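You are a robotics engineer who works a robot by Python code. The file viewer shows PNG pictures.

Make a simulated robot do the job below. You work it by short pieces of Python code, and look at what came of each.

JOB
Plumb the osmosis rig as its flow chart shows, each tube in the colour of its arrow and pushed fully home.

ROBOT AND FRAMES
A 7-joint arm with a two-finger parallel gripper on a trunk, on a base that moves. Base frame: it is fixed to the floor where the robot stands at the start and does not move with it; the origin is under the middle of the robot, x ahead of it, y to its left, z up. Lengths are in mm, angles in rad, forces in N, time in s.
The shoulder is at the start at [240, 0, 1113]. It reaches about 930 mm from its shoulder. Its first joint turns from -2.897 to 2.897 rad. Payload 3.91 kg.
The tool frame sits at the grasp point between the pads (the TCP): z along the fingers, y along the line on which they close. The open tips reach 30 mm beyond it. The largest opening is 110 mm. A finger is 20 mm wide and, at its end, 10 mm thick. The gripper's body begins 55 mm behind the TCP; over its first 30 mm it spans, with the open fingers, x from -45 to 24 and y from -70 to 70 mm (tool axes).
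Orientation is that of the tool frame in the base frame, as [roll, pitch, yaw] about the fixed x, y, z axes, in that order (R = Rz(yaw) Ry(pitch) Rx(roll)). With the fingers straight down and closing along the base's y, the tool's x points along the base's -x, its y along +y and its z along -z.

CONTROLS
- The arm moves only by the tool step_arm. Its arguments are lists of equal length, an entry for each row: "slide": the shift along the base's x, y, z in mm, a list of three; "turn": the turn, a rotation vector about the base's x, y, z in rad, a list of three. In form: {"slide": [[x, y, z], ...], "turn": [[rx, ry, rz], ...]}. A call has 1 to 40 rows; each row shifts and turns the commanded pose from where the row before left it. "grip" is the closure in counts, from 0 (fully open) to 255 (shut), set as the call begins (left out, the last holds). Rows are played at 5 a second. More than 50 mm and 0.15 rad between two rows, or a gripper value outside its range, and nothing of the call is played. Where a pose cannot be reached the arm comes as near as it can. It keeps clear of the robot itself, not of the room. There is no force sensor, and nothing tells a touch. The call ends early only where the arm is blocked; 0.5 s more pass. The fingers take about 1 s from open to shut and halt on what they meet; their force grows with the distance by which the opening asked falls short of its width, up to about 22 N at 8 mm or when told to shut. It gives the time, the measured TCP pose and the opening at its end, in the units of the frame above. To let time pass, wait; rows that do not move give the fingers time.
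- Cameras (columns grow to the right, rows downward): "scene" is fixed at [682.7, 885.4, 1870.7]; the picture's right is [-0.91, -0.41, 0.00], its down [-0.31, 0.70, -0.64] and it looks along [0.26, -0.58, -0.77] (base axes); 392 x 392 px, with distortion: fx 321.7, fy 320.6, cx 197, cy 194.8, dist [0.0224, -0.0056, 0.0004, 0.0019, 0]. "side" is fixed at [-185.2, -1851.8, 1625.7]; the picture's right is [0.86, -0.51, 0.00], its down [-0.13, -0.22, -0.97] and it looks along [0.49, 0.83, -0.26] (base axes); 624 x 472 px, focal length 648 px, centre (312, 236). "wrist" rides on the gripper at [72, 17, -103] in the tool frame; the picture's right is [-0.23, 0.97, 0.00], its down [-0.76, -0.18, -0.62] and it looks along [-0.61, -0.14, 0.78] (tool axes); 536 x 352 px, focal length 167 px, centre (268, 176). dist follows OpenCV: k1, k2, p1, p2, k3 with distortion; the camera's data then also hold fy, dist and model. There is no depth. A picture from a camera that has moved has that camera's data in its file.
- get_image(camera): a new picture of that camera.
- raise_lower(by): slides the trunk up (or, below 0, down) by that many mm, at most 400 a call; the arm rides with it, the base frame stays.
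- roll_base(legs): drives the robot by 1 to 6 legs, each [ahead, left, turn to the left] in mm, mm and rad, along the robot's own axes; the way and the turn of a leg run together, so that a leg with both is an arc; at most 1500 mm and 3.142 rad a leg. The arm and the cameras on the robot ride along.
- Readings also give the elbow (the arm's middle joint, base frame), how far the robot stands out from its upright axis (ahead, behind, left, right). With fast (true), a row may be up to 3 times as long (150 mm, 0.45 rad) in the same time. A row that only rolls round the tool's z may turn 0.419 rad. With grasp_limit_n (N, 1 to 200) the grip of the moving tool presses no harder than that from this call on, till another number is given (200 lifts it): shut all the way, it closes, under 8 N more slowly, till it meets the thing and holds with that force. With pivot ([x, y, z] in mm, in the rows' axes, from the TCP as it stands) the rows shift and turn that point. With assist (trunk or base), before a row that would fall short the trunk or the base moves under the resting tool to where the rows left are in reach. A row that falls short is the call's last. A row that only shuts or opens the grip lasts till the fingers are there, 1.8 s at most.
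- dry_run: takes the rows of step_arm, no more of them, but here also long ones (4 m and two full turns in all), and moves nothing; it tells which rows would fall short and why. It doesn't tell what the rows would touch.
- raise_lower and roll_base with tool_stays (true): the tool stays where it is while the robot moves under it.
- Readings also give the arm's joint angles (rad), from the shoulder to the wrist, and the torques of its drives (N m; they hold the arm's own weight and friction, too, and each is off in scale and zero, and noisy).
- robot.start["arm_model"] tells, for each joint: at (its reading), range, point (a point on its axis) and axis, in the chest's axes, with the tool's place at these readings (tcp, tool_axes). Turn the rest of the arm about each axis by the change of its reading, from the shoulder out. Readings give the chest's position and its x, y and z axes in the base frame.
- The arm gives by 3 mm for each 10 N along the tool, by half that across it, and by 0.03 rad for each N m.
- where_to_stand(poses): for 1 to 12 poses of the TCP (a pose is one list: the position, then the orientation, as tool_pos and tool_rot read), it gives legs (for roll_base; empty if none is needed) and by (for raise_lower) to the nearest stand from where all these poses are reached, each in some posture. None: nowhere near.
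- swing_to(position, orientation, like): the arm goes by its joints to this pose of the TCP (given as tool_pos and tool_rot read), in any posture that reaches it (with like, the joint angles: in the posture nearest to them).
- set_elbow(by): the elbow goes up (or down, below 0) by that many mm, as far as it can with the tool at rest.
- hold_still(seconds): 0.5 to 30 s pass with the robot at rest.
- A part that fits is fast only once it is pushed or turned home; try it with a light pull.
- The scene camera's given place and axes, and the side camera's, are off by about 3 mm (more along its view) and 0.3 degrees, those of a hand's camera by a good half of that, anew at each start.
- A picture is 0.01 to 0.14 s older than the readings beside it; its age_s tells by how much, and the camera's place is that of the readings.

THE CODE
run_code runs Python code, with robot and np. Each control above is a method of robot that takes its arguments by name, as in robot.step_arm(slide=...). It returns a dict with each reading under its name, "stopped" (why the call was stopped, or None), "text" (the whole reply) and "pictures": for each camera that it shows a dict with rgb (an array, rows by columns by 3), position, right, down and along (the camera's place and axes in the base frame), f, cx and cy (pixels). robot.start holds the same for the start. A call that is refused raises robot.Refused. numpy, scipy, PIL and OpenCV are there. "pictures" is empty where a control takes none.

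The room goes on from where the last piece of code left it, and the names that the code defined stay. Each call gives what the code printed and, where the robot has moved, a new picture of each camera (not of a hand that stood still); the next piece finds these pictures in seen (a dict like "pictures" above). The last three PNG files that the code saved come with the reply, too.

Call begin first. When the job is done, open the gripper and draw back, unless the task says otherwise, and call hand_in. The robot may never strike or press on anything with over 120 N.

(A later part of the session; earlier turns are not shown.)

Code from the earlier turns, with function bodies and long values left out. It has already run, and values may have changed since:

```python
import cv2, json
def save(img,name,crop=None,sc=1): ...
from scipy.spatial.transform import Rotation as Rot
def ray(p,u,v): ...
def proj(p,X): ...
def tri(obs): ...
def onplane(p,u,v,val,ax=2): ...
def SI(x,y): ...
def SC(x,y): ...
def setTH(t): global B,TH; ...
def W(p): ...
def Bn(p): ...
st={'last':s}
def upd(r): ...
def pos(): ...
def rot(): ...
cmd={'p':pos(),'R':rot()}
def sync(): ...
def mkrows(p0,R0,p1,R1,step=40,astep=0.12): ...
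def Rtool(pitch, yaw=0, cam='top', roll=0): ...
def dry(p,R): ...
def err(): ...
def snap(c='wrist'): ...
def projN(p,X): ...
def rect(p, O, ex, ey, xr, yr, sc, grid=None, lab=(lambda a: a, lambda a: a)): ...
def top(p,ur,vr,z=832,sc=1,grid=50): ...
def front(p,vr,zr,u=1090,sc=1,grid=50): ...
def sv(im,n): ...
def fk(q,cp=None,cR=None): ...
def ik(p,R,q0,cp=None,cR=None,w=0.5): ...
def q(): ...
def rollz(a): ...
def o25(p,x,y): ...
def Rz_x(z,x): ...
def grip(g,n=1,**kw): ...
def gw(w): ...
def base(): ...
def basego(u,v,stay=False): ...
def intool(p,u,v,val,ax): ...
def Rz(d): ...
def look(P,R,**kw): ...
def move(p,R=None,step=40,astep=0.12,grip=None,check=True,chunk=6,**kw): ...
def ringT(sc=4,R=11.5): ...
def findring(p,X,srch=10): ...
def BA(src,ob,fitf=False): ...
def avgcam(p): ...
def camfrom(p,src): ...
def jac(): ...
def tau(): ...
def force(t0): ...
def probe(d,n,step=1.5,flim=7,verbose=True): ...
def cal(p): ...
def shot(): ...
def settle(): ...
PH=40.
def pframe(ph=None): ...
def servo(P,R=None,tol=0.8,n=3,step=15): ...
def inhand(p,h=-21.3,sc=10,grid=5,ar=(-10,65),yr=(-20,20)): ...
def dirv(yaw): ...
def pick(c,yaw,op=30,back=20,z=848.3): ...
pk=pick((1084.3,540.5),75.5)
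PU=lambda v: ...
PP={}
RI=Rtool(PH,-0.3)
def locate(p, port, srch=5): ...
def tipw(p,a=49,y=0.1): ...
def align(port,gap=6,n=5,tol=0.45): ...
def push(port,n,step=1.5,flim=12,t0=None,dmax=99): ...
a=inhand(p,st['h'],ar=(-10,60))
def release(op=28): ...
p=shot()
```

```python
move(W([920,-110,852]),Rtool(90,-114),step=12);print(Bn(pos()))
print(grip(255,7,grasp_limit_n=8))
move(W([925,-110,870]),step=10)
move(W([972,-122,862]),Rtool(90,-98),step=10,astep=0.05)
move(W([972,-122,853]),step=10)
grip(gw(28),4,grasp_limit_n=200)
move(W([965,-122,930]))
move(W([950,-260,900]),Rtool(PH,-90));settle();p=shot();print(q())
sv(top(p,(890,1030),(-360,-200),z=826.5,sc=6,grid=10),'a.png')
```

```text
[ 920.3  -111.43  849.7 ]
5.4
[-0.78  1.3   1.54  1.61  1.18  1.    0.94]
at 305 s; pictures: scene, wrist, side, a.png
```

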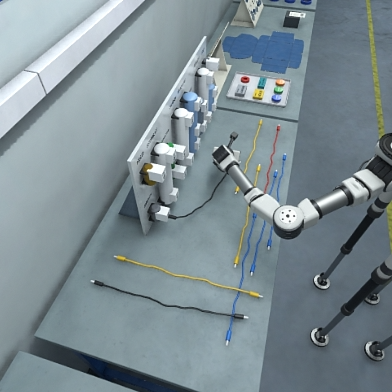

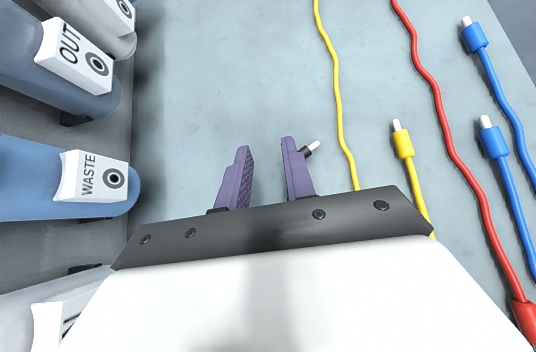

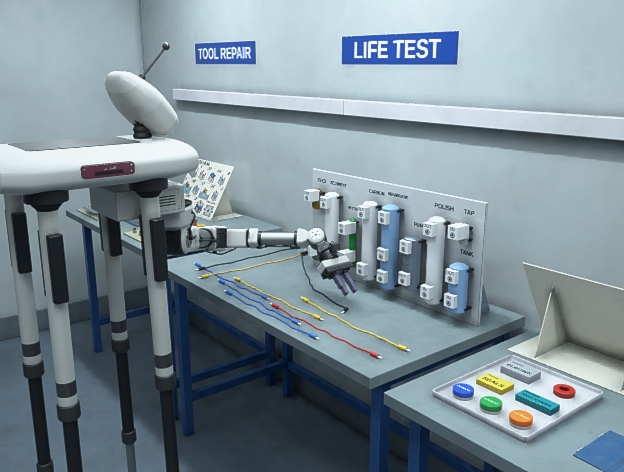

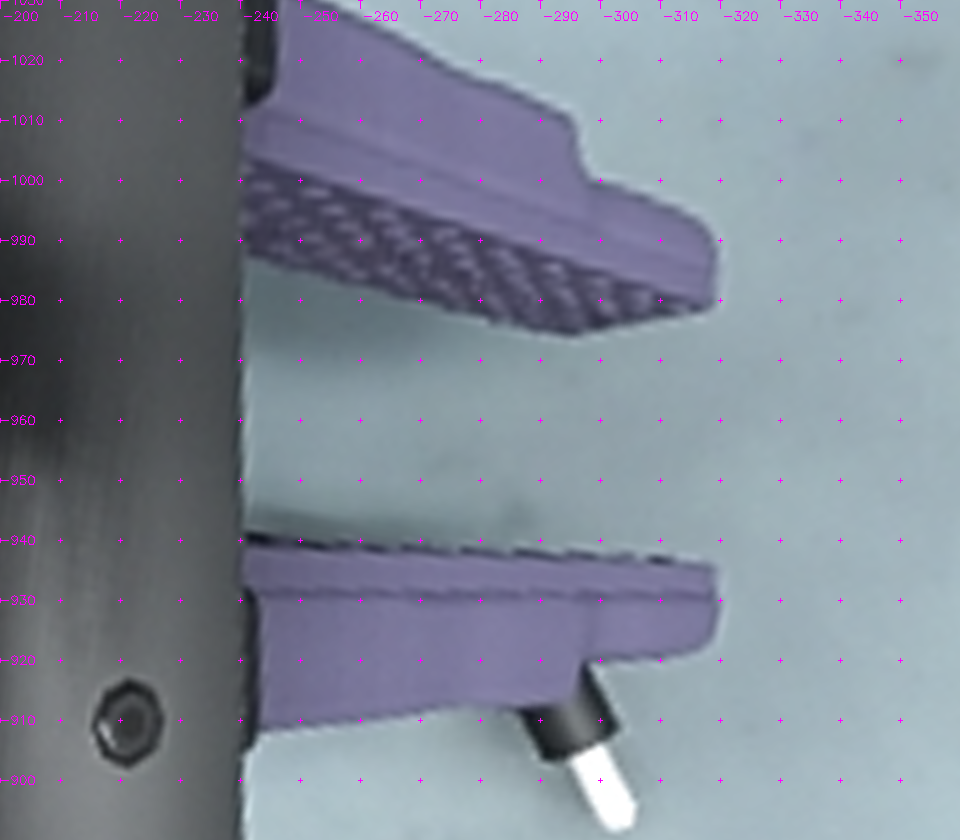

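```python
from scipy import ndimage as ndi
ZP=826.5
def cmask(im,col):
    f=im.astype('f4');R_,G_,B_=f[...,0],f[...,1],f[...,2];mx=f.max(2);mn=f.min(2);bg=np.median(f.mean(2))
    if col=='black': return (mx<0.72*bg)&(B_-G_<12)
    if col=='yellow': return (R_-B_>45)&(G_-B_>30)
    if col=='red': return (R_-G_>45)
    if col=='blue': return (B_-R_>60)&(G_-R_>22)
def findplug(p,g,col,r=45,name=None,z=None):
    sc=5;im=top(p,(g[0]-r,g[0]+r),(g[1]-r,g[1]+r),z=z or ZP,sc=sc,grid=None)
    uv=lambda yx:np.array([g[0]+r-yx[0]/sc,g[1]+r-yx[1]/sc])
    m=ndi.binary_fill_holes(cv2.morphologyEx(cmask(im,col).astype('u1'),cv2.MORPH_CLOSE,cv2.getStructuringElement(cv2.MORPH_ELLIPSE,(17,17))))
    m=cv2.morphologyEx(m.astype('u1'),cv2.MORPH_OPEN,cv2.getStructuringElement(cv2.MORPH_ELLIPSE,(47,47)))
    L,n=ndi.label(m);best=None
    for i in range(1,n+1):
        ys,xs=np.nonzero(L==i);ar=len(ys)/sc**2;c=uv((ys.mean(),xs.mean()))
        if 230<ar<560 and (best is None or np.linalg.norm(c-g[:2])<np.linalg.norm(best[0]-g[:2])): best=(c,ar,ys,xs)
    show=top(p,(g[0]-r,g[0]+r),(g[1]-r,g[1]+r),z=z or ZP,sc=sc,grid=10)
    if best is None:
        sv(show,name or 'f.png');raise Exception('no plug found')
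    c,ar,ys,xs=best
    w,vv=np.linalg.eigh(np.cov(np.stack([-ys,-xs])));d=vv[:,1]
    wh=im.astype('f4').min(2)
    def samp(P): return ndi.map_coordinates(wh,[(g[0]+r-P[:,0])*sc,(g[1]+r-P[:,1])*sc],order=1).mean()
    t=np.linspace(18,26,9)[:,None];sc_=[]
    for sg in (1,-1):
        a0=np.degrees(np.arctan2(sg*d[1],sg*d[0]))
        for a in a0+np.arange(-14,14.1,0.5):
            dd=dirv(a)[:2];nn=np.array([-dd[1],dd[0]])
            sc_.append((np.mean([samp(c+t*dd+k*nn) for k in (-2.5,-1.2,0,1.2,2.5)])-np.mean([samp(c+t*dd+k*nn) for k in (-5,-4,4,5)])*0.5,a))
    yaw=(max(sc_)[1]+180)%360-180
    px=lambda P:(int((g[1]+r-P[1])*sc),int((g[0]+r-P[0])*sc))
    dd=dirv(yaw)[:2];cv2.line(show,px(c-14*dd),px(c+29*dd),(0,255,0),1);cv2.circle(show,px(c),3,(0,255,0),1)
    st['show']=show
    if name: sv(show,name)
    print('plug',c,'yaw %.1f area %.0f'%(yaw,ar))
    return c,yaw
move(W([915,-245,900]),Rtool(70,-100));settle();p=shot()
c,yaw=findplug(p,np.array([918,-290]),'black',name='a.png')
```

```text
plug [ 921.74 -286.4 ] yaw -147.4 area 538
at 307 s; pictures: scene, wrist, side, a.png
```

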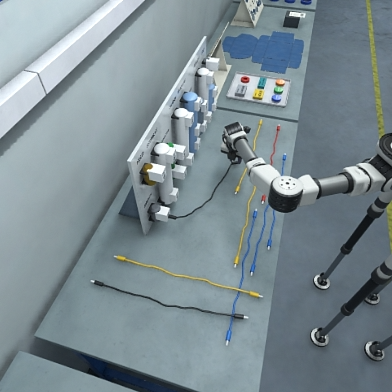

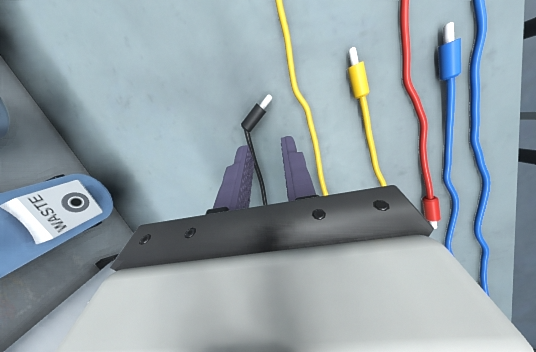

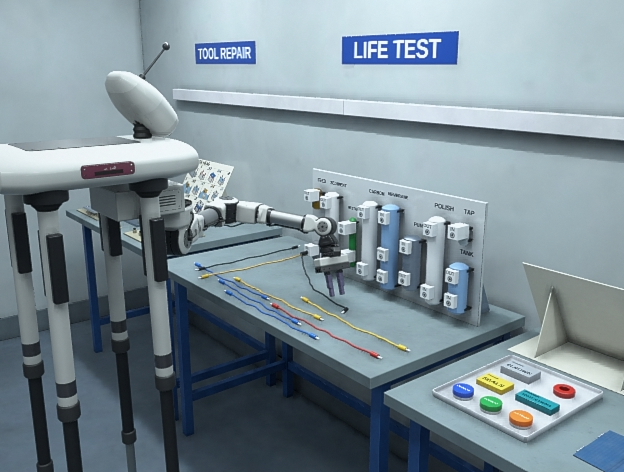

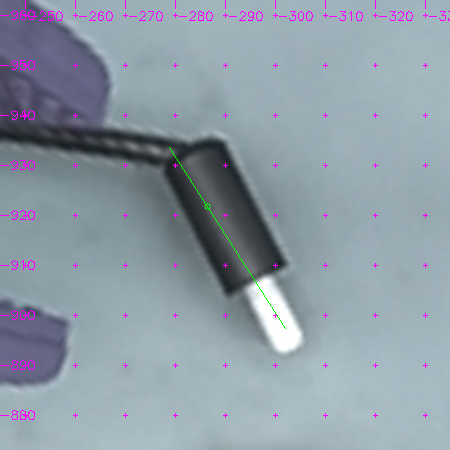

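```python
from scipy.optimize import minimize
def refine(p,c,yaw,z=None):
    r=45;sc=5;g=np.array(c[:2],float);z=z or ZP
    im=top(p,(g[0]-r,g[0]+r),(g[1]-r,g[1]+r),z=z,sc=sc,grid=None).astype('f4');im=cv2.GaussianBlur(im,(0,0),2)
    cb=Bn(p['position']);sl=(g-cb[:2])/(cb[2]-z)
    def S(P): return np.stack([ndi.map_coordinates(im[...,k],[(g[0]+r-P[:,0])*sc,(g[1]+r-P[:,1])*sc],order=1) for k in range(3)],1)
    def score(x):
        d=dirv(x[2])[:2];n=np.array([-d[1],d[0]]);k=np.sqrt(1+(sl@n)**2);sa=sl@d;tot=0
        def edge(P,nn): return np.linalg.norm(S(P+nn*0.9)-S(P-nn*0.9),axis=1).mean()
        t=np.linspace(-9,10,12)[:,None];t2=np.linspace(19,25,5)[:,None];w=np.linspace(-1.5,1.5,3)[:,None]
        for sg in (1,-1):
            tot+=edge(x[:2]+t*d+sg*6.5*k*n,n)+0.6*edge(x[:2]+t2*d+sg*3*k*n,n)
        tot+=0.7*edge(x[:2]+(29+2.2*abs(sa))*d+w*n,d)+0.5*edge(x[:2]+(14+(5.5*sa if sa>0 else 3*sa))*d+w*n,d)
        return -tot
    d=dirv(yaw)[:2];n=np.array([-d[1],d[0]])
    c0=sorted([(score(np.r_[g+a*d+b*n,yaw+e]),tuple(np.r_[g+a*d+b*n,yaw+e])) for a in (-4,-2,0,2,4) for b in (-2.4,-1.2,0,1.2,2.4) for e in (-8,-4,0,4,8)])
    os_=[minimize(score,np.array(x0),method='Nelder-Mead',options=dict(initial_simplex=np.array(x0)+np.r_[np.zeros((1,3)),np.diag([.7,.7,2])],xatol=.05,fatol=.05)) for _,x0 in c0[:3]]
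    o=min(os_,key=lambda o:o.fun);x=o.x
    sc=6;show=top(p,(g[0]-r,g[0]+r),(g[1]-r,g[1]+r),z=z,sc=sc,grid=10)
    px=lambda P:(int(round((g[1]+r-P[1])*sc)),int(round((g[0]+r-P[0])*sc)))
    d=dirv(x[2])[:2];n=np.array([-d[1],d[0]])
    pts=[(-14,6.5),(14,6.5),(14,3),(29,3),(29,-3),(14,-3),(14,-6.5),(-14,-6.5)]
    cv2.polylines(show,[np.array([px(x[:2]+a*d+b*n) for a,b in pts])],True,(0,255,0),1);st['show']=show
    print('refined',x,'score %.0f'%-o.fun)
    return x[:2],x[2]
def getplug(p,g,col,name='f.png',z=None):
    c,y=findplug(p,np.array(g,float),col,z=z);c,y=refine(p,c,y,z);sv(st['show'],name);return c,y
c,yaw=refine(p,c,yaw);sv(st['show'],'a.png')
def reorient(c,yaw,c2,yaw2,flip=0,lift=6,op=28):
    R=Rtool(90,yaw+flip)
    move(W([c[0],c[1],890]),R,grip=gw(op));servo([c[0],c[1],852],R,tol=1,step=12)
    print('w',grip(255,7,grasp_limit_n=12))
    move(cmd['p']+[0,0,lift],step=8)
    zc_=cmd['p'][2]
    n=int(np.ceil(abs(yaw2-yaw)/120)) or 1
    for k in range(1,n+1):
        cc=np.array(c)+(np.array(c2)-c)*k/n
        move(W([cc[0],cc[1],zc_]),Rtool(90,yaw+(yaw2-yaw)*k/n+flip),step=15,astep=0.1)
    move(cmd['p']-[0,0,lift-0.5],step=8)
    grip(gw(op),4,grasp_limit_n=200);move(cmd['p']+[0,0,50],step=20)
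reorient(c,yaw,(950,-296),-70)
move(W([935,-245,900]),Rtool(55,-70));settle();p=shot()
c,yaw=getplug(p,(950,-296),'black','b.png')
```

```text
refined [ 919.18 -290.1  -152.86] score 707
w 12.9
plug [ 939.89 -297.91] yaw -91.5 area 478
refined [ 939.83 -300.46  -91.4 ] score 711
at 325 s; pictures: scene, wrist, side, a.png, b.png
```

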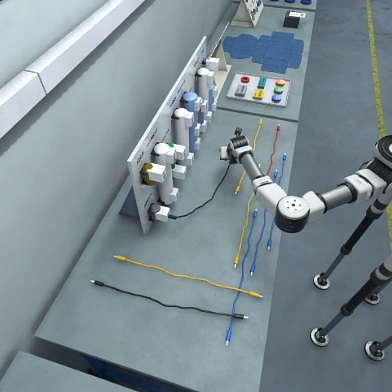

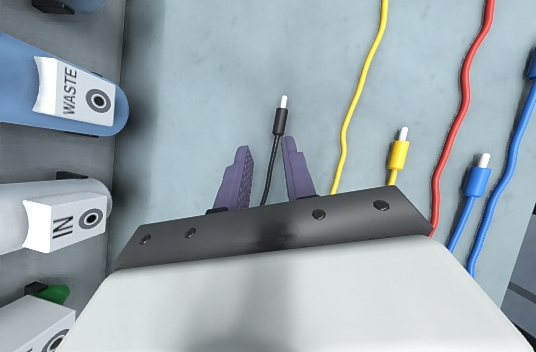

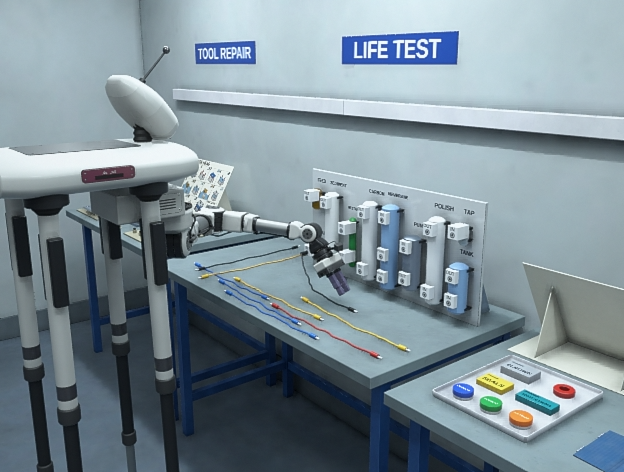

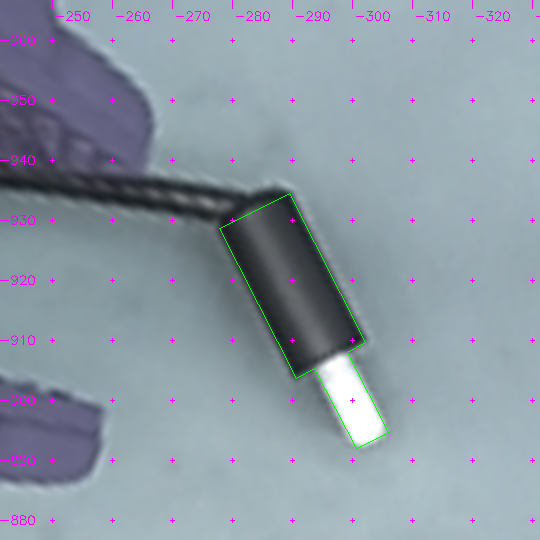

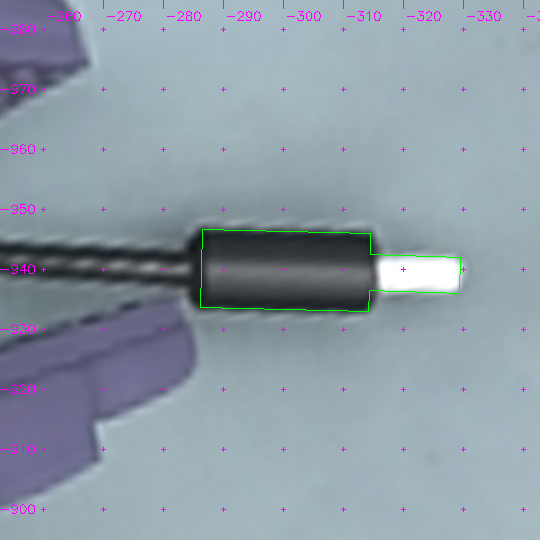

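```python
def meas(p,h):
    sc=10;im=inhand(p,h,sc=sc,grid=None,ar=(25,65),yr=(-10,10)).astype('f4').min(2)
    a=65-np.arange(im.shape[0])/sc;y=10-np.arange(im.shape[1])/sc
    prof=im[(a>41)&(a<46)].mean(0);bg=np.median(prof[np.abs(y)>6]);m=(prof>(bg+prof.max())/2)&(np.abs(y)<6);yc=y[m].mean()
    pr=im[:,np.abs(y-yc)<1].mean(1);pk_=pr[(a>41)&(a<46)].mean();bg=np.median(pr[a>57])
    i=np.argmin(np.abs(a-43))
    j=i
    while j>0 and pr[j]>(pk_+bg)/2: j-=1
    k=i;lo=pr[a<33].mean()
    while k<len(a)-1 and pr[k]>(pk_+lo)/2: k+=1
    return round(float(a[j]),2),round(float(yc),2),round(float(a[k]),2),round(float(m.sum()/sc),1)
print([meas(p_,-21.3) for p_ in pk])
def pick(c,yaw,op=28,back=20,z=848.0):
    P=np.array([c[0],c[1],z])-dirv(yaw)*back;R=Rtool(PH,yaw)
    move(W(P+[0,0,30]),R,grip=gw(op),grasp_limit_n=200)
    p0=servo(P+[0,0,4],R,step=10,n=1,tol=9);e=W(P+[0,0,4])-p0['tp']
    move(cmd['p']+e*0.8-[0,0,4],step=4,check=False)
    for k in range(2):
        p0=shot();e=W(P)-p0['tp']
        if np.linalg.norm(e[:2])<1.3 and abs(e[2])<0.9: break
        move(cmd['p']+e*0.8,check=False);p0=shot()
    w=grip(255,7);p1=shot();print('width',w,'at',Bn(p0['tp'])-P,Bn(p1['tp'])-P)
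    move(cmd['p']+[0,0,40],step=12);p2=shot()
    st['h']=ZP-(p1['tp'][2]+p0['tp'][2])/2
    ms=[meas(p_,st['h']) for p_ in (p0,p1,p2)];print('h %.2f'%st['h'],ms)
    st['a']=ms[2][0]-1.2;st['y']=ms[2][1]
    sv(np.hstack([inhand(p_,st['h']) for p_ in (p0,p1,p2)]),'a.png')
    return p0,p1,p2
pk=pick(c,yaw)
```

```text
[(50.4, 0.4, 37.1, 5.3), (50.1, 0.35, 36.9, 5.4), (50.2, 0.3, 36.9, 5.5)]
elbow raised [682.3, 214.9, 1124.4] [-0.69  1.6   1.9   1.6   0.68  0.7   1.22]
width 12.5 at [ 0.21 -0.6  -0.3 ] [ 0.21 -0.61 -0.3 ]
h -21.20 [(50.1, -0.8, 36.7, 5.7), (49.9, -0.05, 36.8, 6.0), (49.9, -0.1, 36.8, 6.1)]
at 332 s; pictures: scene, wrist, side, a.png
```

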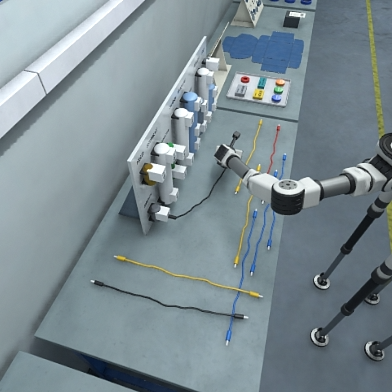

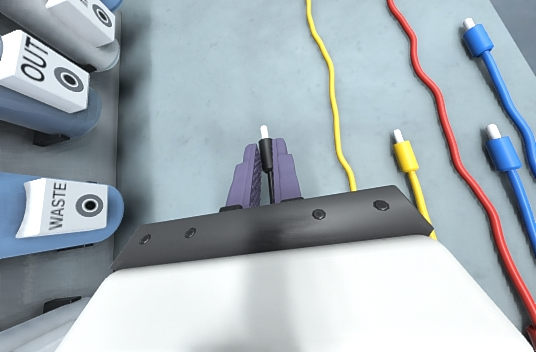

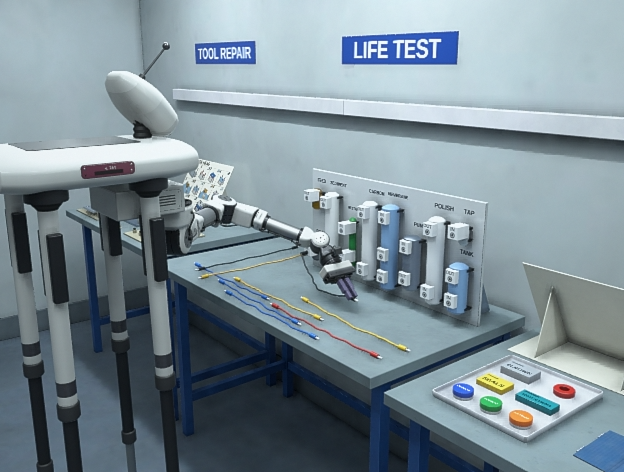

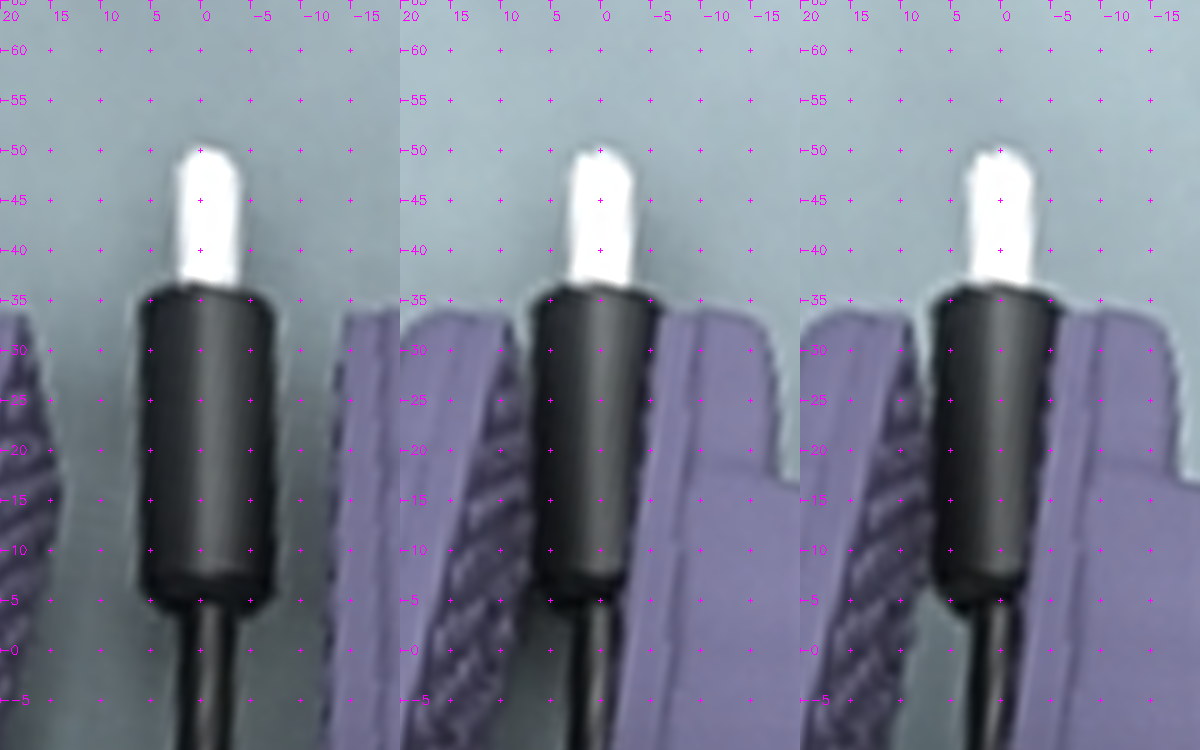

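```python
move(W([900,-220,920]),Rtool(PH,-45),step=20)
move(W([900,-110,945]),RI,step=20)
move(W([990,-70,945]),RI,step=20);p=shot();print(meas(p,st['h']),q())
p=align('RES_OUT')
sv(inhand(p,st['h'],ar=(-10,80)),'a.png')
```

```text
(50.3, -0.1, 36.7, 6.3) [-1.    1.87  1.88  2.06 -0.72 -0.88  1.6 ]
err [-0.41 -0.01  1.46] dc [-0.22  0.12  0.18] [('SED_IN', 0.91), ('RES_OUT', 0.95), ('CAR_IN', 0.95), ('WASTE', 0.93)] rot [0.1  0.04 0.18]
err [-0.06 -0.03 -0.43] dc [-0.    0.08 -0.34] [('SED_IN', 0.94), ('RES_OUT', 0.93), ('CAR_IN', 0.95), ('WASTE', 0.93)] rot [ 0.06 -0.19  0.03]
at 341 s; pictures: scene, wrist, side, a.png
```

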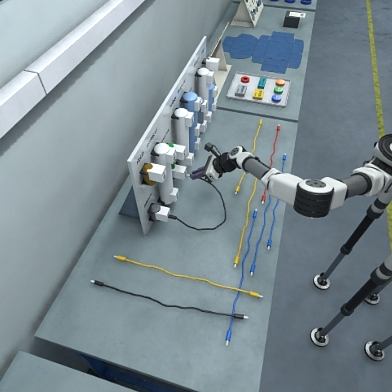

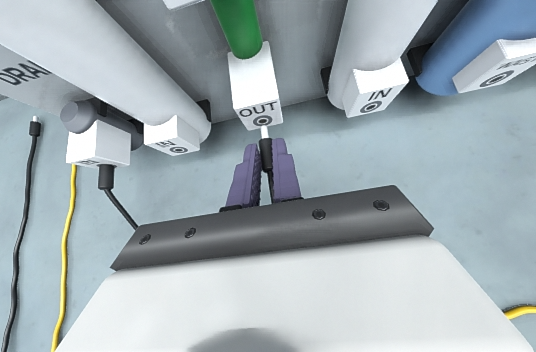

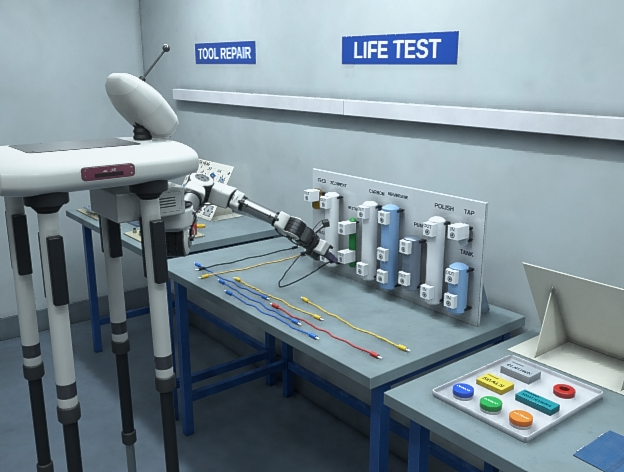

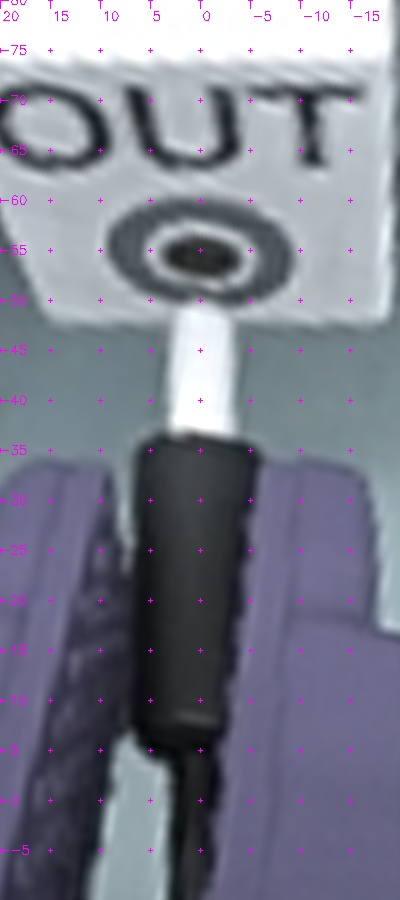

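```python
DONE={'DRAIN':'black'}
def seat(port,col,fmax=19):
    t0=tau();st['t0']=t0;log=[];ok=False
    def stepx(d):
        move(cmd['p']+W([d,0,0]),check=False);p=shot();F=force(t0);t=Bn(tipw(p))-PP[port];log.append((t,F));return p,t,F
    def show(): print(' '.join('%.1f/%.0f'%(t[0],F[0]) for t,F in log))
    for k in range(19):
        p,t,F=stepx(2)
        if t[0]<4 and F[0]>7: show();print('BLOCKED at face',t,F);move(cmd['p']+W([-9,0,0]),check=False);return False
        if F[0]>fmax: break
    pin=p;din=np.mean([l[0][0] for l in log[-2:]]);show();print('in: depth %.1f'%din,t,F)
    if din<13.8:
        sv(inhand(p,st['h'],ar=(-10,60)),'b.png');print('NOT HOME');return False
    log.clear()
    p,t,F=stepx(-5)
    for k in range(8):
        p,t,F=stepx(-1.5)
        if F[0]<-5: break
    show();ppull=p
    ok=F[0]<-4.5 and t[0]>13.5
    stepx(3.5)
    if not ok:
        sv(np.hstack([inhand(x,st['h'],ar=(-10,60)) for x in (pin,ppull)]),'b.png');print('PULL TEST FAILED');return False
    p=release()
    ims=[inhand(x,st['h'],ar=(-10,60),sc=8) for x in (pin,ppull)]
    ims.append(top(p,(PP[port][0]-50,PP[port][0]+20),(PP[port][1]-30,PP[port][1]+30),z=PP[port][2],sc=8,grid=None))
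    sv(np.hstack(ims),'b.png');DONE[port]=col;print('HOME',port);return True
seat('RES_OUT','black')
```

```text
-3.7/0 -0.7/0 0.4/-0 1.7/-0 2.4/1 4.6/4 6.9/3 8.8/3 9.6/8 10.0/12 11.1/15 15.1/13 14.9/18 15.5/22
in: depth 15.2 [15.53 -0.51 -0.52] [22.49 -1.29 -4.11]
15.1/6 14.6/3 15.8/-3 15.0/-8
HOME RES_OUT
at 354 s; pictures: scene, wrist, side, b.png
```

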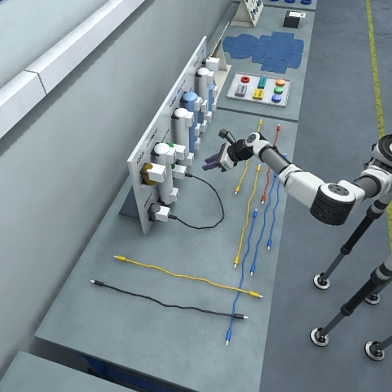

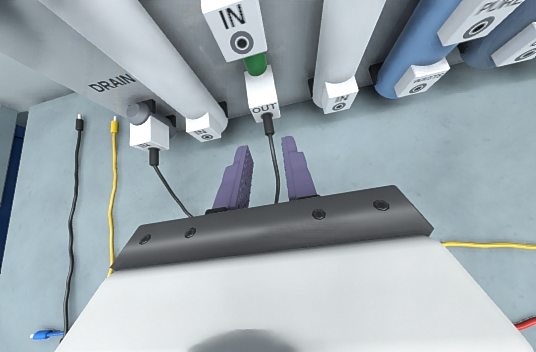

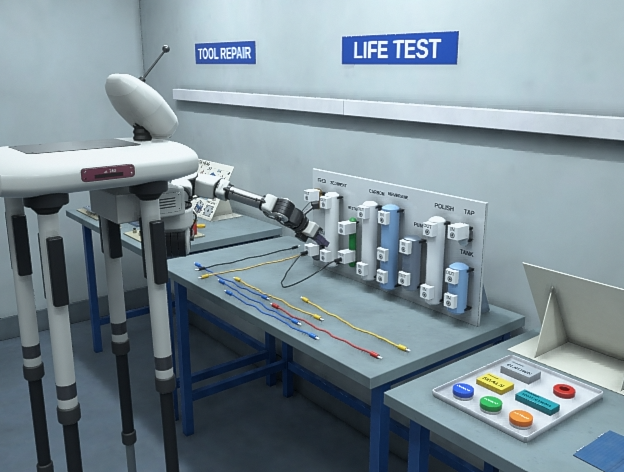

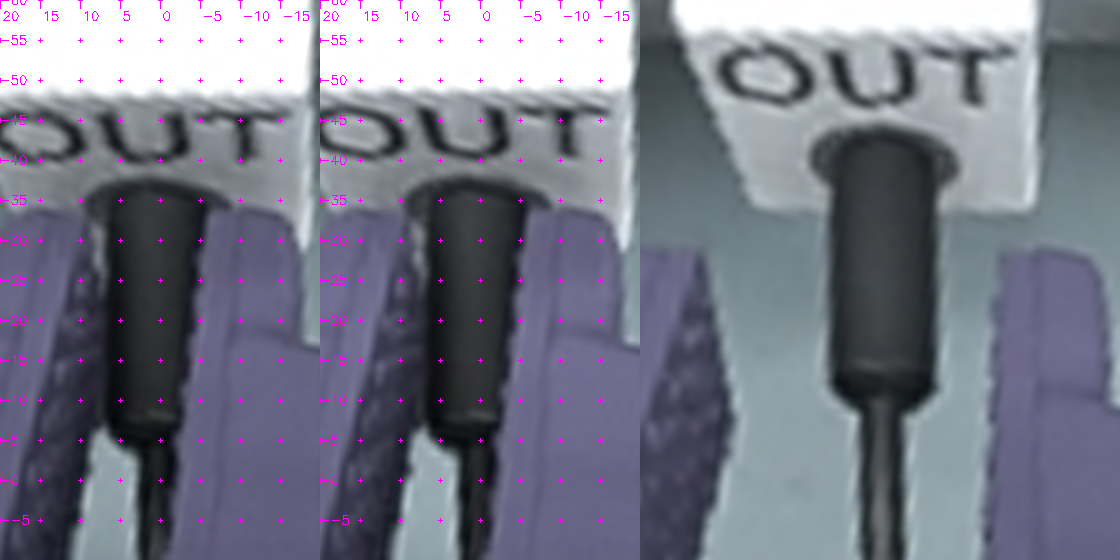

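```python
def hover(g,yaw,col,name='f.png',back=50,zz=895,pitch=None):
    P=np.array([g[0],g[1],zz])-dirv(yaw)*back
    move(W(P),Rtool(pitch or PH+5,yaw),step=30);settle();p=shot();st['p']=p
    return getplug(p,g,col,name)
move(W([900,-70,1080]),Rtool(55,0))
basego(240,280)
move(W([1150,422,1000]),Rtool(45,0))
c,yaw=hover((1252,422),0,'black');print(q())
pk=pick(c,yaw)
```

```text
Traceback (most recent call last):
  File "code47", line 9, in <module>
    c,yaw=hover((1252,422),0,'black');print(q())
          ~~~~~^^^^^^^^^^^^^^^^^^^^^^
  File "code47", line 5, in hover
    return getplug(p,g,col,name)
  File "code43", line 28, in getplug
    c,y=findplug(p,np.array(g,float),col,z=z);c,y=refine(p,c,y,z);sv(st['show'],name);return c,y
        ~~~~~~~~^^^^^^^^^^^^^^^^^^^^^^^^^^^^^
  File "code42", line 21, in findplug
    sv(show,name or 'f.png');raise Exception('no plug found')
                             ^^^^^^^^^^^^^^^^^^^^^^^^^^^^^^^^
Exception: no plug found
at 362 s; pictures: scene, wrist, side, f.png
```

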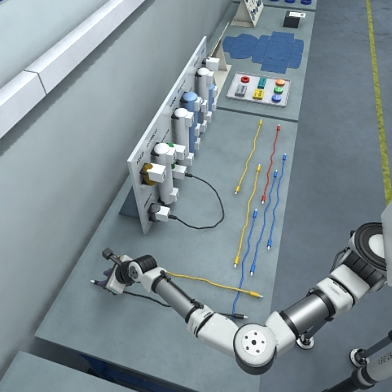

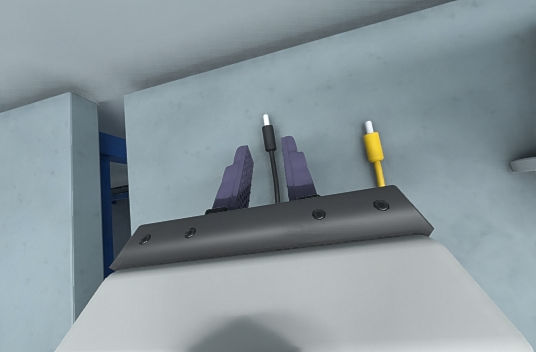

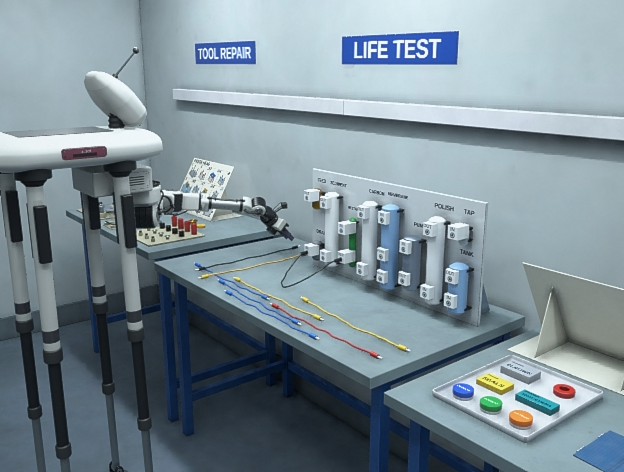

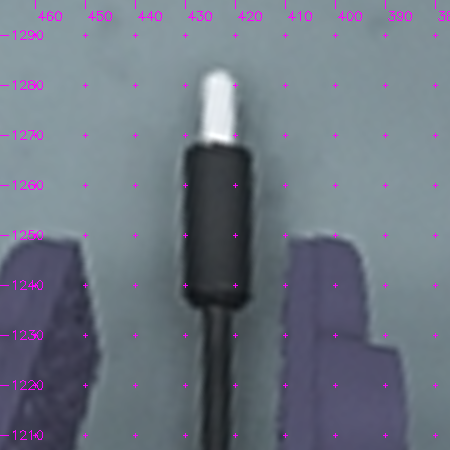

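```python
_cm=cmask
def cmask(im,col):
    if col!='black': return _cm(im,col)
    f=im.astype('f4');bg=np.median(f.mean(2))
    return (f.max(2)<0.55*bg)&(f[...,2]-f[...,1]<9)
c,yaw=getplug(st['p'],(1252,423),'black')
pk=pick(c,yaw)
```

```text
plug [1250.73  423.45] yaw -0.1 area 432
refined [1252.67  423.55   -0.52] score 615
width 13.1 at [-0.48  0.68 -0.33] [-0.48  0.68 -0.38]
h -21.15 [(49.4, 0.05, 35.6, 5.8), (49.2, -0.2, 35.5, 5.7), (49.2, -0.1, 35.5, 5.9)]
at 367 s; pictures: scene, wrist, side, f.png, a.png
```

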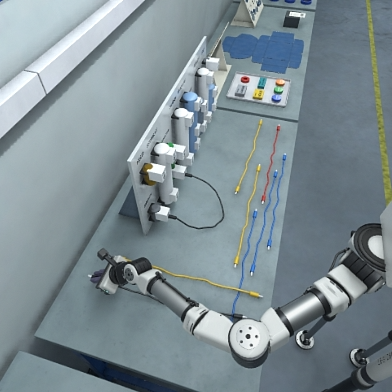

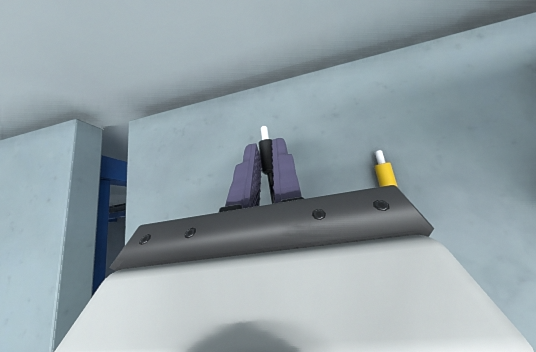

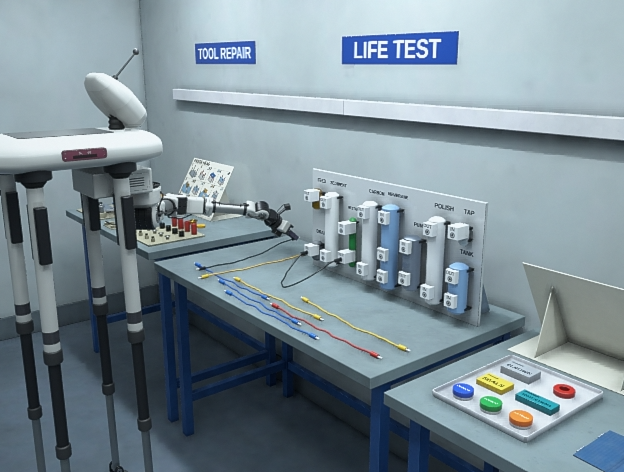

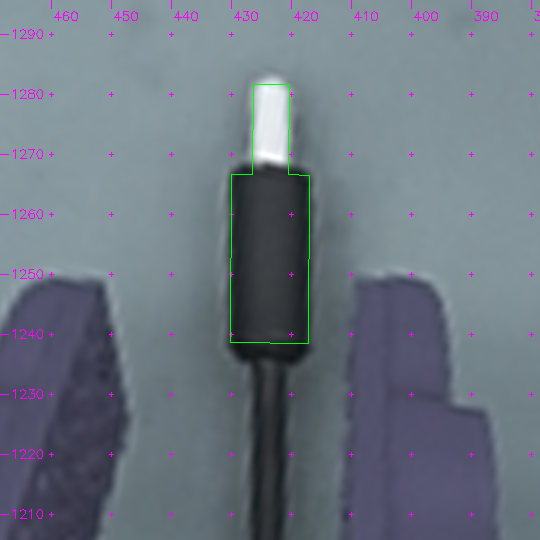

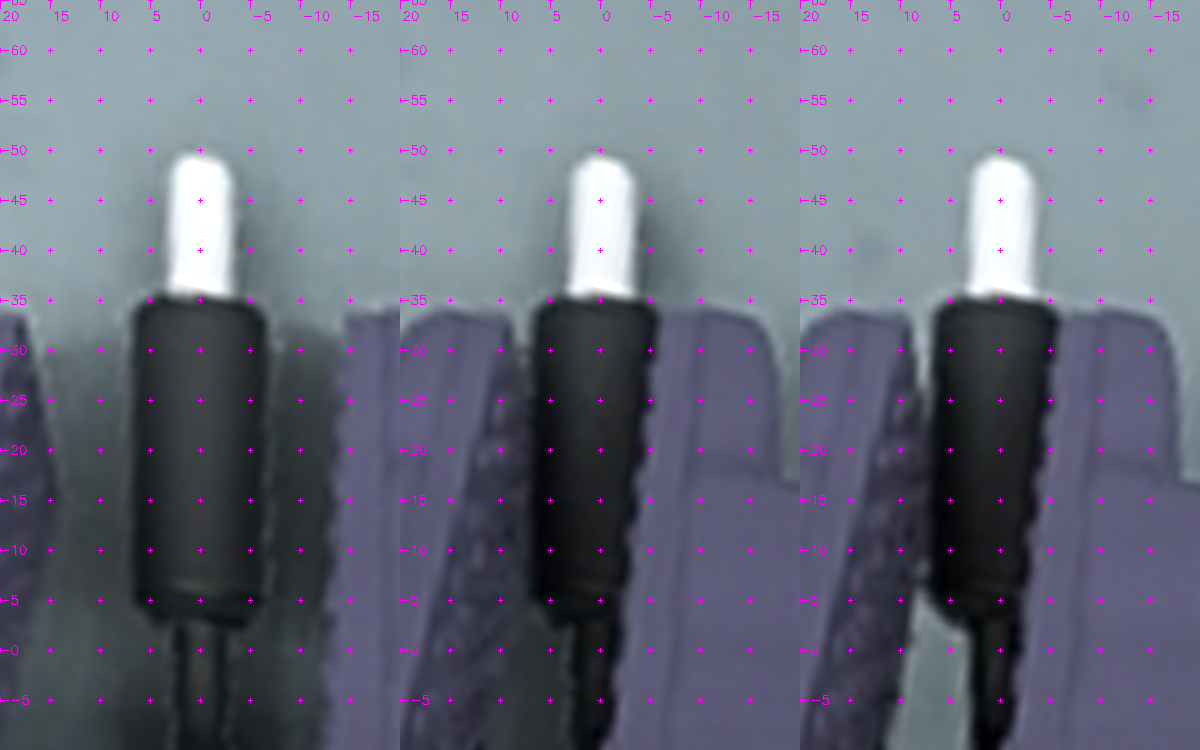

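```python
def lay(tail,port,L=452,R=None):
    # tail: where the tail's tip should first touch; then draw towards the port under light tension
    R=RI if R is None else R
    t=np.array(tail,float);end=PP[port]+[-85,0,24]
    move(W([t[0],t[1],1385]),R,step=25);upd(robot.hold_still(seconds=3))
    move(W([t[0],t[1],1343]),R,step=15)
    d=end[:2]-t;D=np.linalg.norm(d);d/=D
    for z in np.linspace(1343,end[2],7)[1:]:
        dz=z-21-ZP;hd=45+np.sqrt(max(L*L-dz*dz,0)) if dz<L else 45*np.sqrt((1343-z)/45)
        hd=min(hd,D)
        move(W([*(t+d*hd),z]),R,step=25)
    print('drag',D-hd)
    move(W(end),R,step=20)
def table(name='a.png'):
    sv(top(snap('scene'),(620,1350),(-800,700),z=826,sc=1),name)
move(W([1150,420,1100]),RI,step=25)
move(W([1000,410,1260]),RI,step=25)
move(W([900,400,1385]),RI,step=25);print(q())
basego(200,-280)
lay((945,-530),'RES_IN');print(q())
p=shot();print(meas(p,st['h']))
table()
```

```text
[-1.41  1.96  0.65  1.85 -1.71 -1.58  2.46]
elbow raised [515.4, 149.1, 1122.1] [-1.42  1.51  1.4   2.   -1.08 -1.02  2.47]
drag 16.44174390148288
[-1.43  1.5   1.4   1.98 -1.1  -1.    2.52]
(55.5, -0.55, 35.5, 10.8)
at 402 s; pictures: scene, wrist, side, a.png
```

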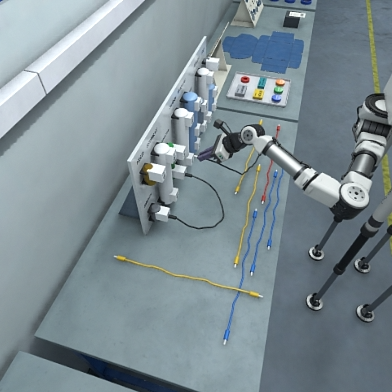

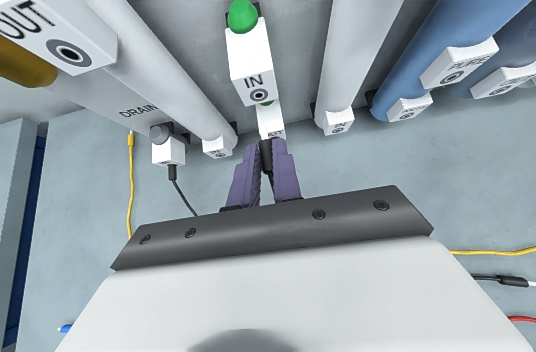

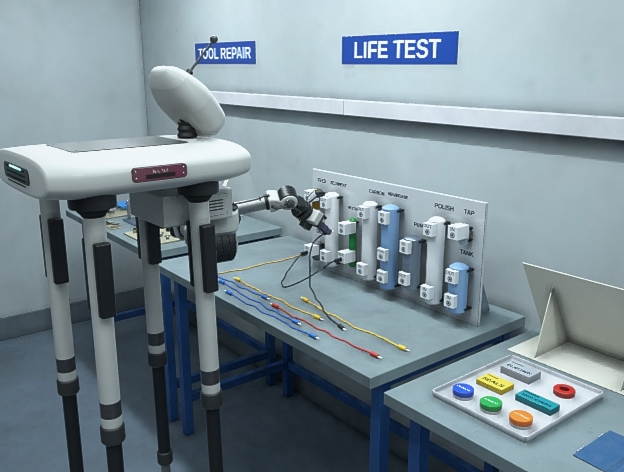

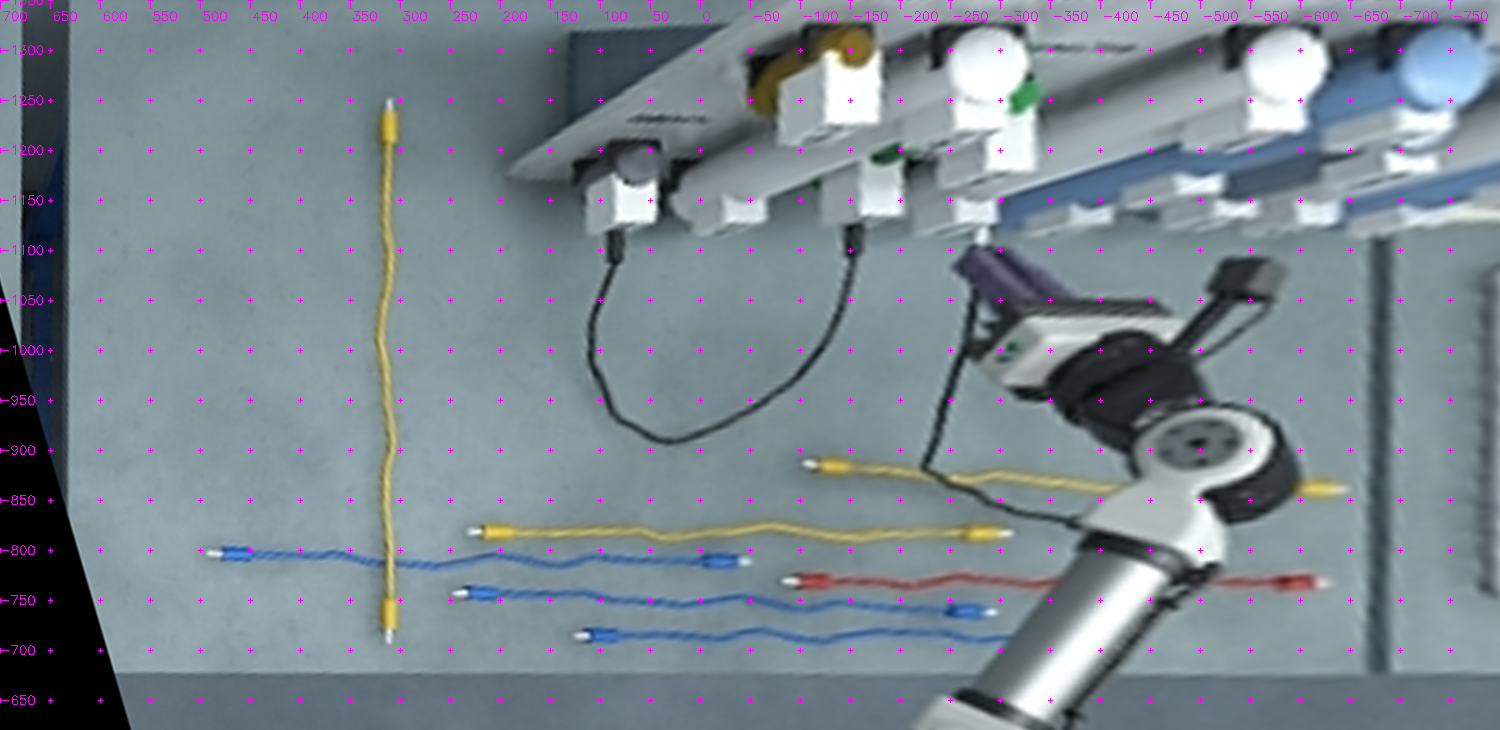

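```python
p=align('RES_IN')
if seat('RES_IN','black'):
    move(W([900,-200,1080]),Rtool(55,-45))
    move(W([830,-330,960]),Rtool(55,-90));settle();p=shot();print(q())
    sv(top(p,(720,960),(-560,-260),z=ZP,sc=3,grid=20),'a.png')
```

```text
err [-0.77  0.46  0.34] dc [-0.69 -0.53  0.03] [('SED_OUT', 0.95), ('RES_IN', 0.91), ('CAR_IN', 0.81), ('PURE', 0.88)] rot [ 0.2  -0.14 -0.03]
err [-0.69  0.25  0.4 ] dc [-0.65 -0.5   0.01] [('SED_OUT', 0.95), ('RES_IN', 0.92), ('PURE', 0.88)] rot [ 0.2  -0.14 -0.03]
-4.9/1 -2.2/-0 -0.3/-1 1.6/-1 3.8/1 3.9/1 5.8/4 8.3/5 9.9/5 10.7/7 11.1/11 13.7/10 15.9/10 16.1/13 16.0/20
in: depth 16.0 [15.95  1.06 -1.14] [19.85  2.24  1.8 ]
16.0/8 15.4/4 15.6/-1 15.9/-4 16.3/-7
HOME RES_IN
Traceback (most recent call last):
  File "code50", line 4, in <module>
    move(W([900,-200,1080]),Rtool(55,-45))
    ~~~~^^^^^^^^^^^^^^^^^^^^^^^^^^^^^^^^^^
  File "code23", line 10, in move
    raise Exception('dry: '+t)
Exception: dry: would fall short: row 5, 6, 7 (row 5: joint 7 at its end (1 is at the shoulder); short by 13.0 mm and 0.07 rad; another posture of the arm reaches the last pose; with assist the robot looks for a place from which the rows are in reach)
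at 417 s; pictures: scene, wrist, side, b.png
```

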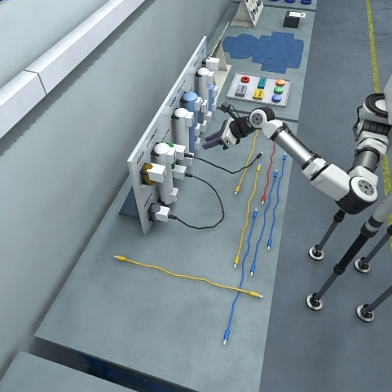

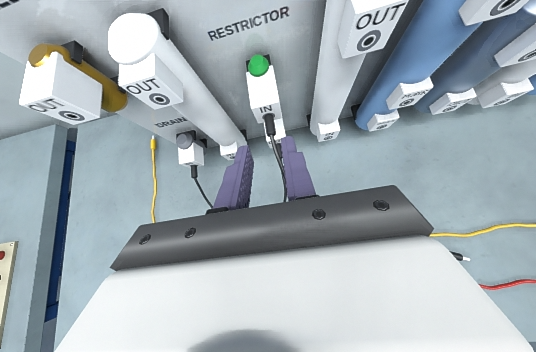

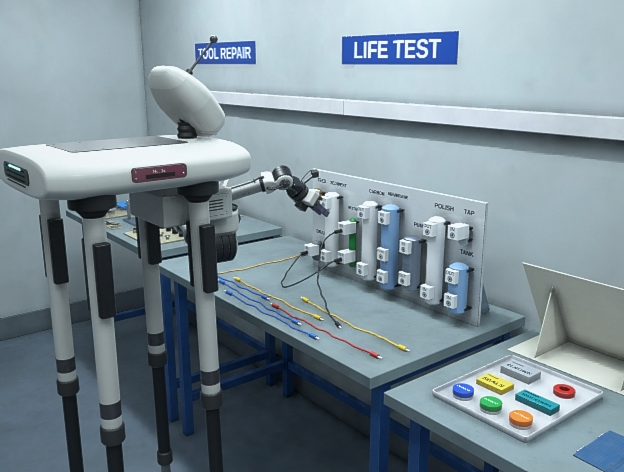

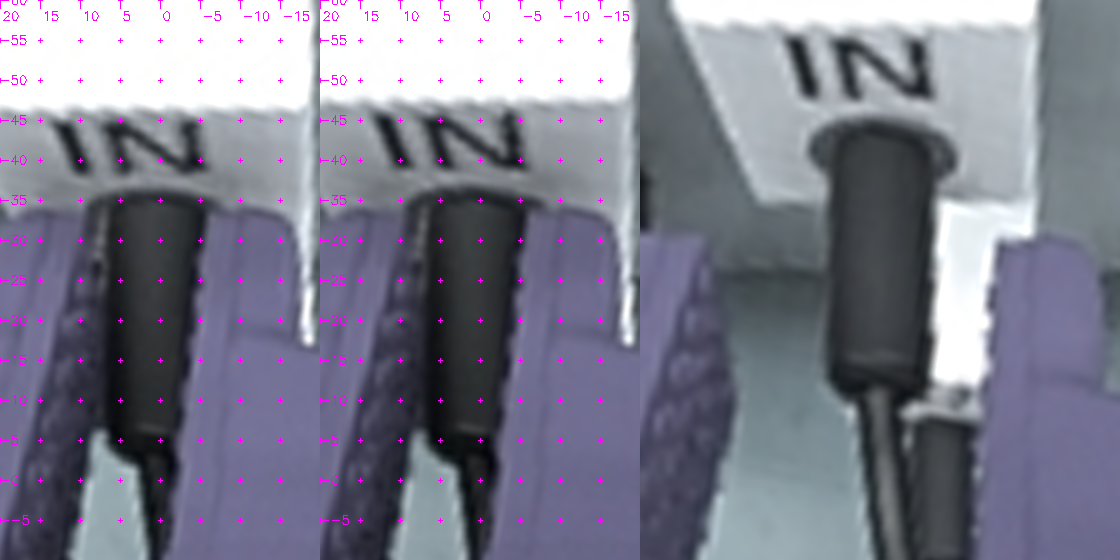

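```python
def eul(R): return [float(a) for a in Rot.from_matrix(R).as_euler('xyz')]
def unflip(P=None,R=None):
    bu,bv,_=base()
    if P is None: P=[830,bv+30,1230]
    if R is None: R=Rtool(50,0)
    move(W(P),R)
    qq,e=ik(W(P),R,np.array([-1.2,1.9,1.2,2.1,1.7,1.4,-1.1]));print(q(),'->',qq,e)
    r=upd(robot.swing_to(position=[float(a) for a in W(P)],orientation=eul(R),like=[float(a) for a in qq]));sync();print(q(),r['elbow'])
move(W([860,-100,1200]),Rtool(45,0))
unflip()
basego(150,-200)
move(W([820,-300,1050]),Rtool(55,-90))
move(W([810,-330,960]),Rtool(55,-90));settle();p=shot();print(q())
sv(top(p,(700,940),(-560,-260),z=ZP,sc=3,grid=20),'a.png')
```

```text
[-1.41  1.93  0.83  2.28 -1.73 -1.48  2.09] -> [-1.37  1.88  0.82  2.27  1.44  1.54 -1.05] 0.0005821469071226667
[-1.37  1.9   0.82  2.26  1.43  1.53 -1.05] [520.0, 122.4, 1258.7]
elbow raised [594.3, 170.1, 1143.6] [-1.02  1.64  1.58  2.1   1.19  1.    0.6 ]
[-1.02  1.64  1.58  2.1   1.19  1.    0.6 ]
at 434 s; pictures: scene, wrist, side, a.png
```

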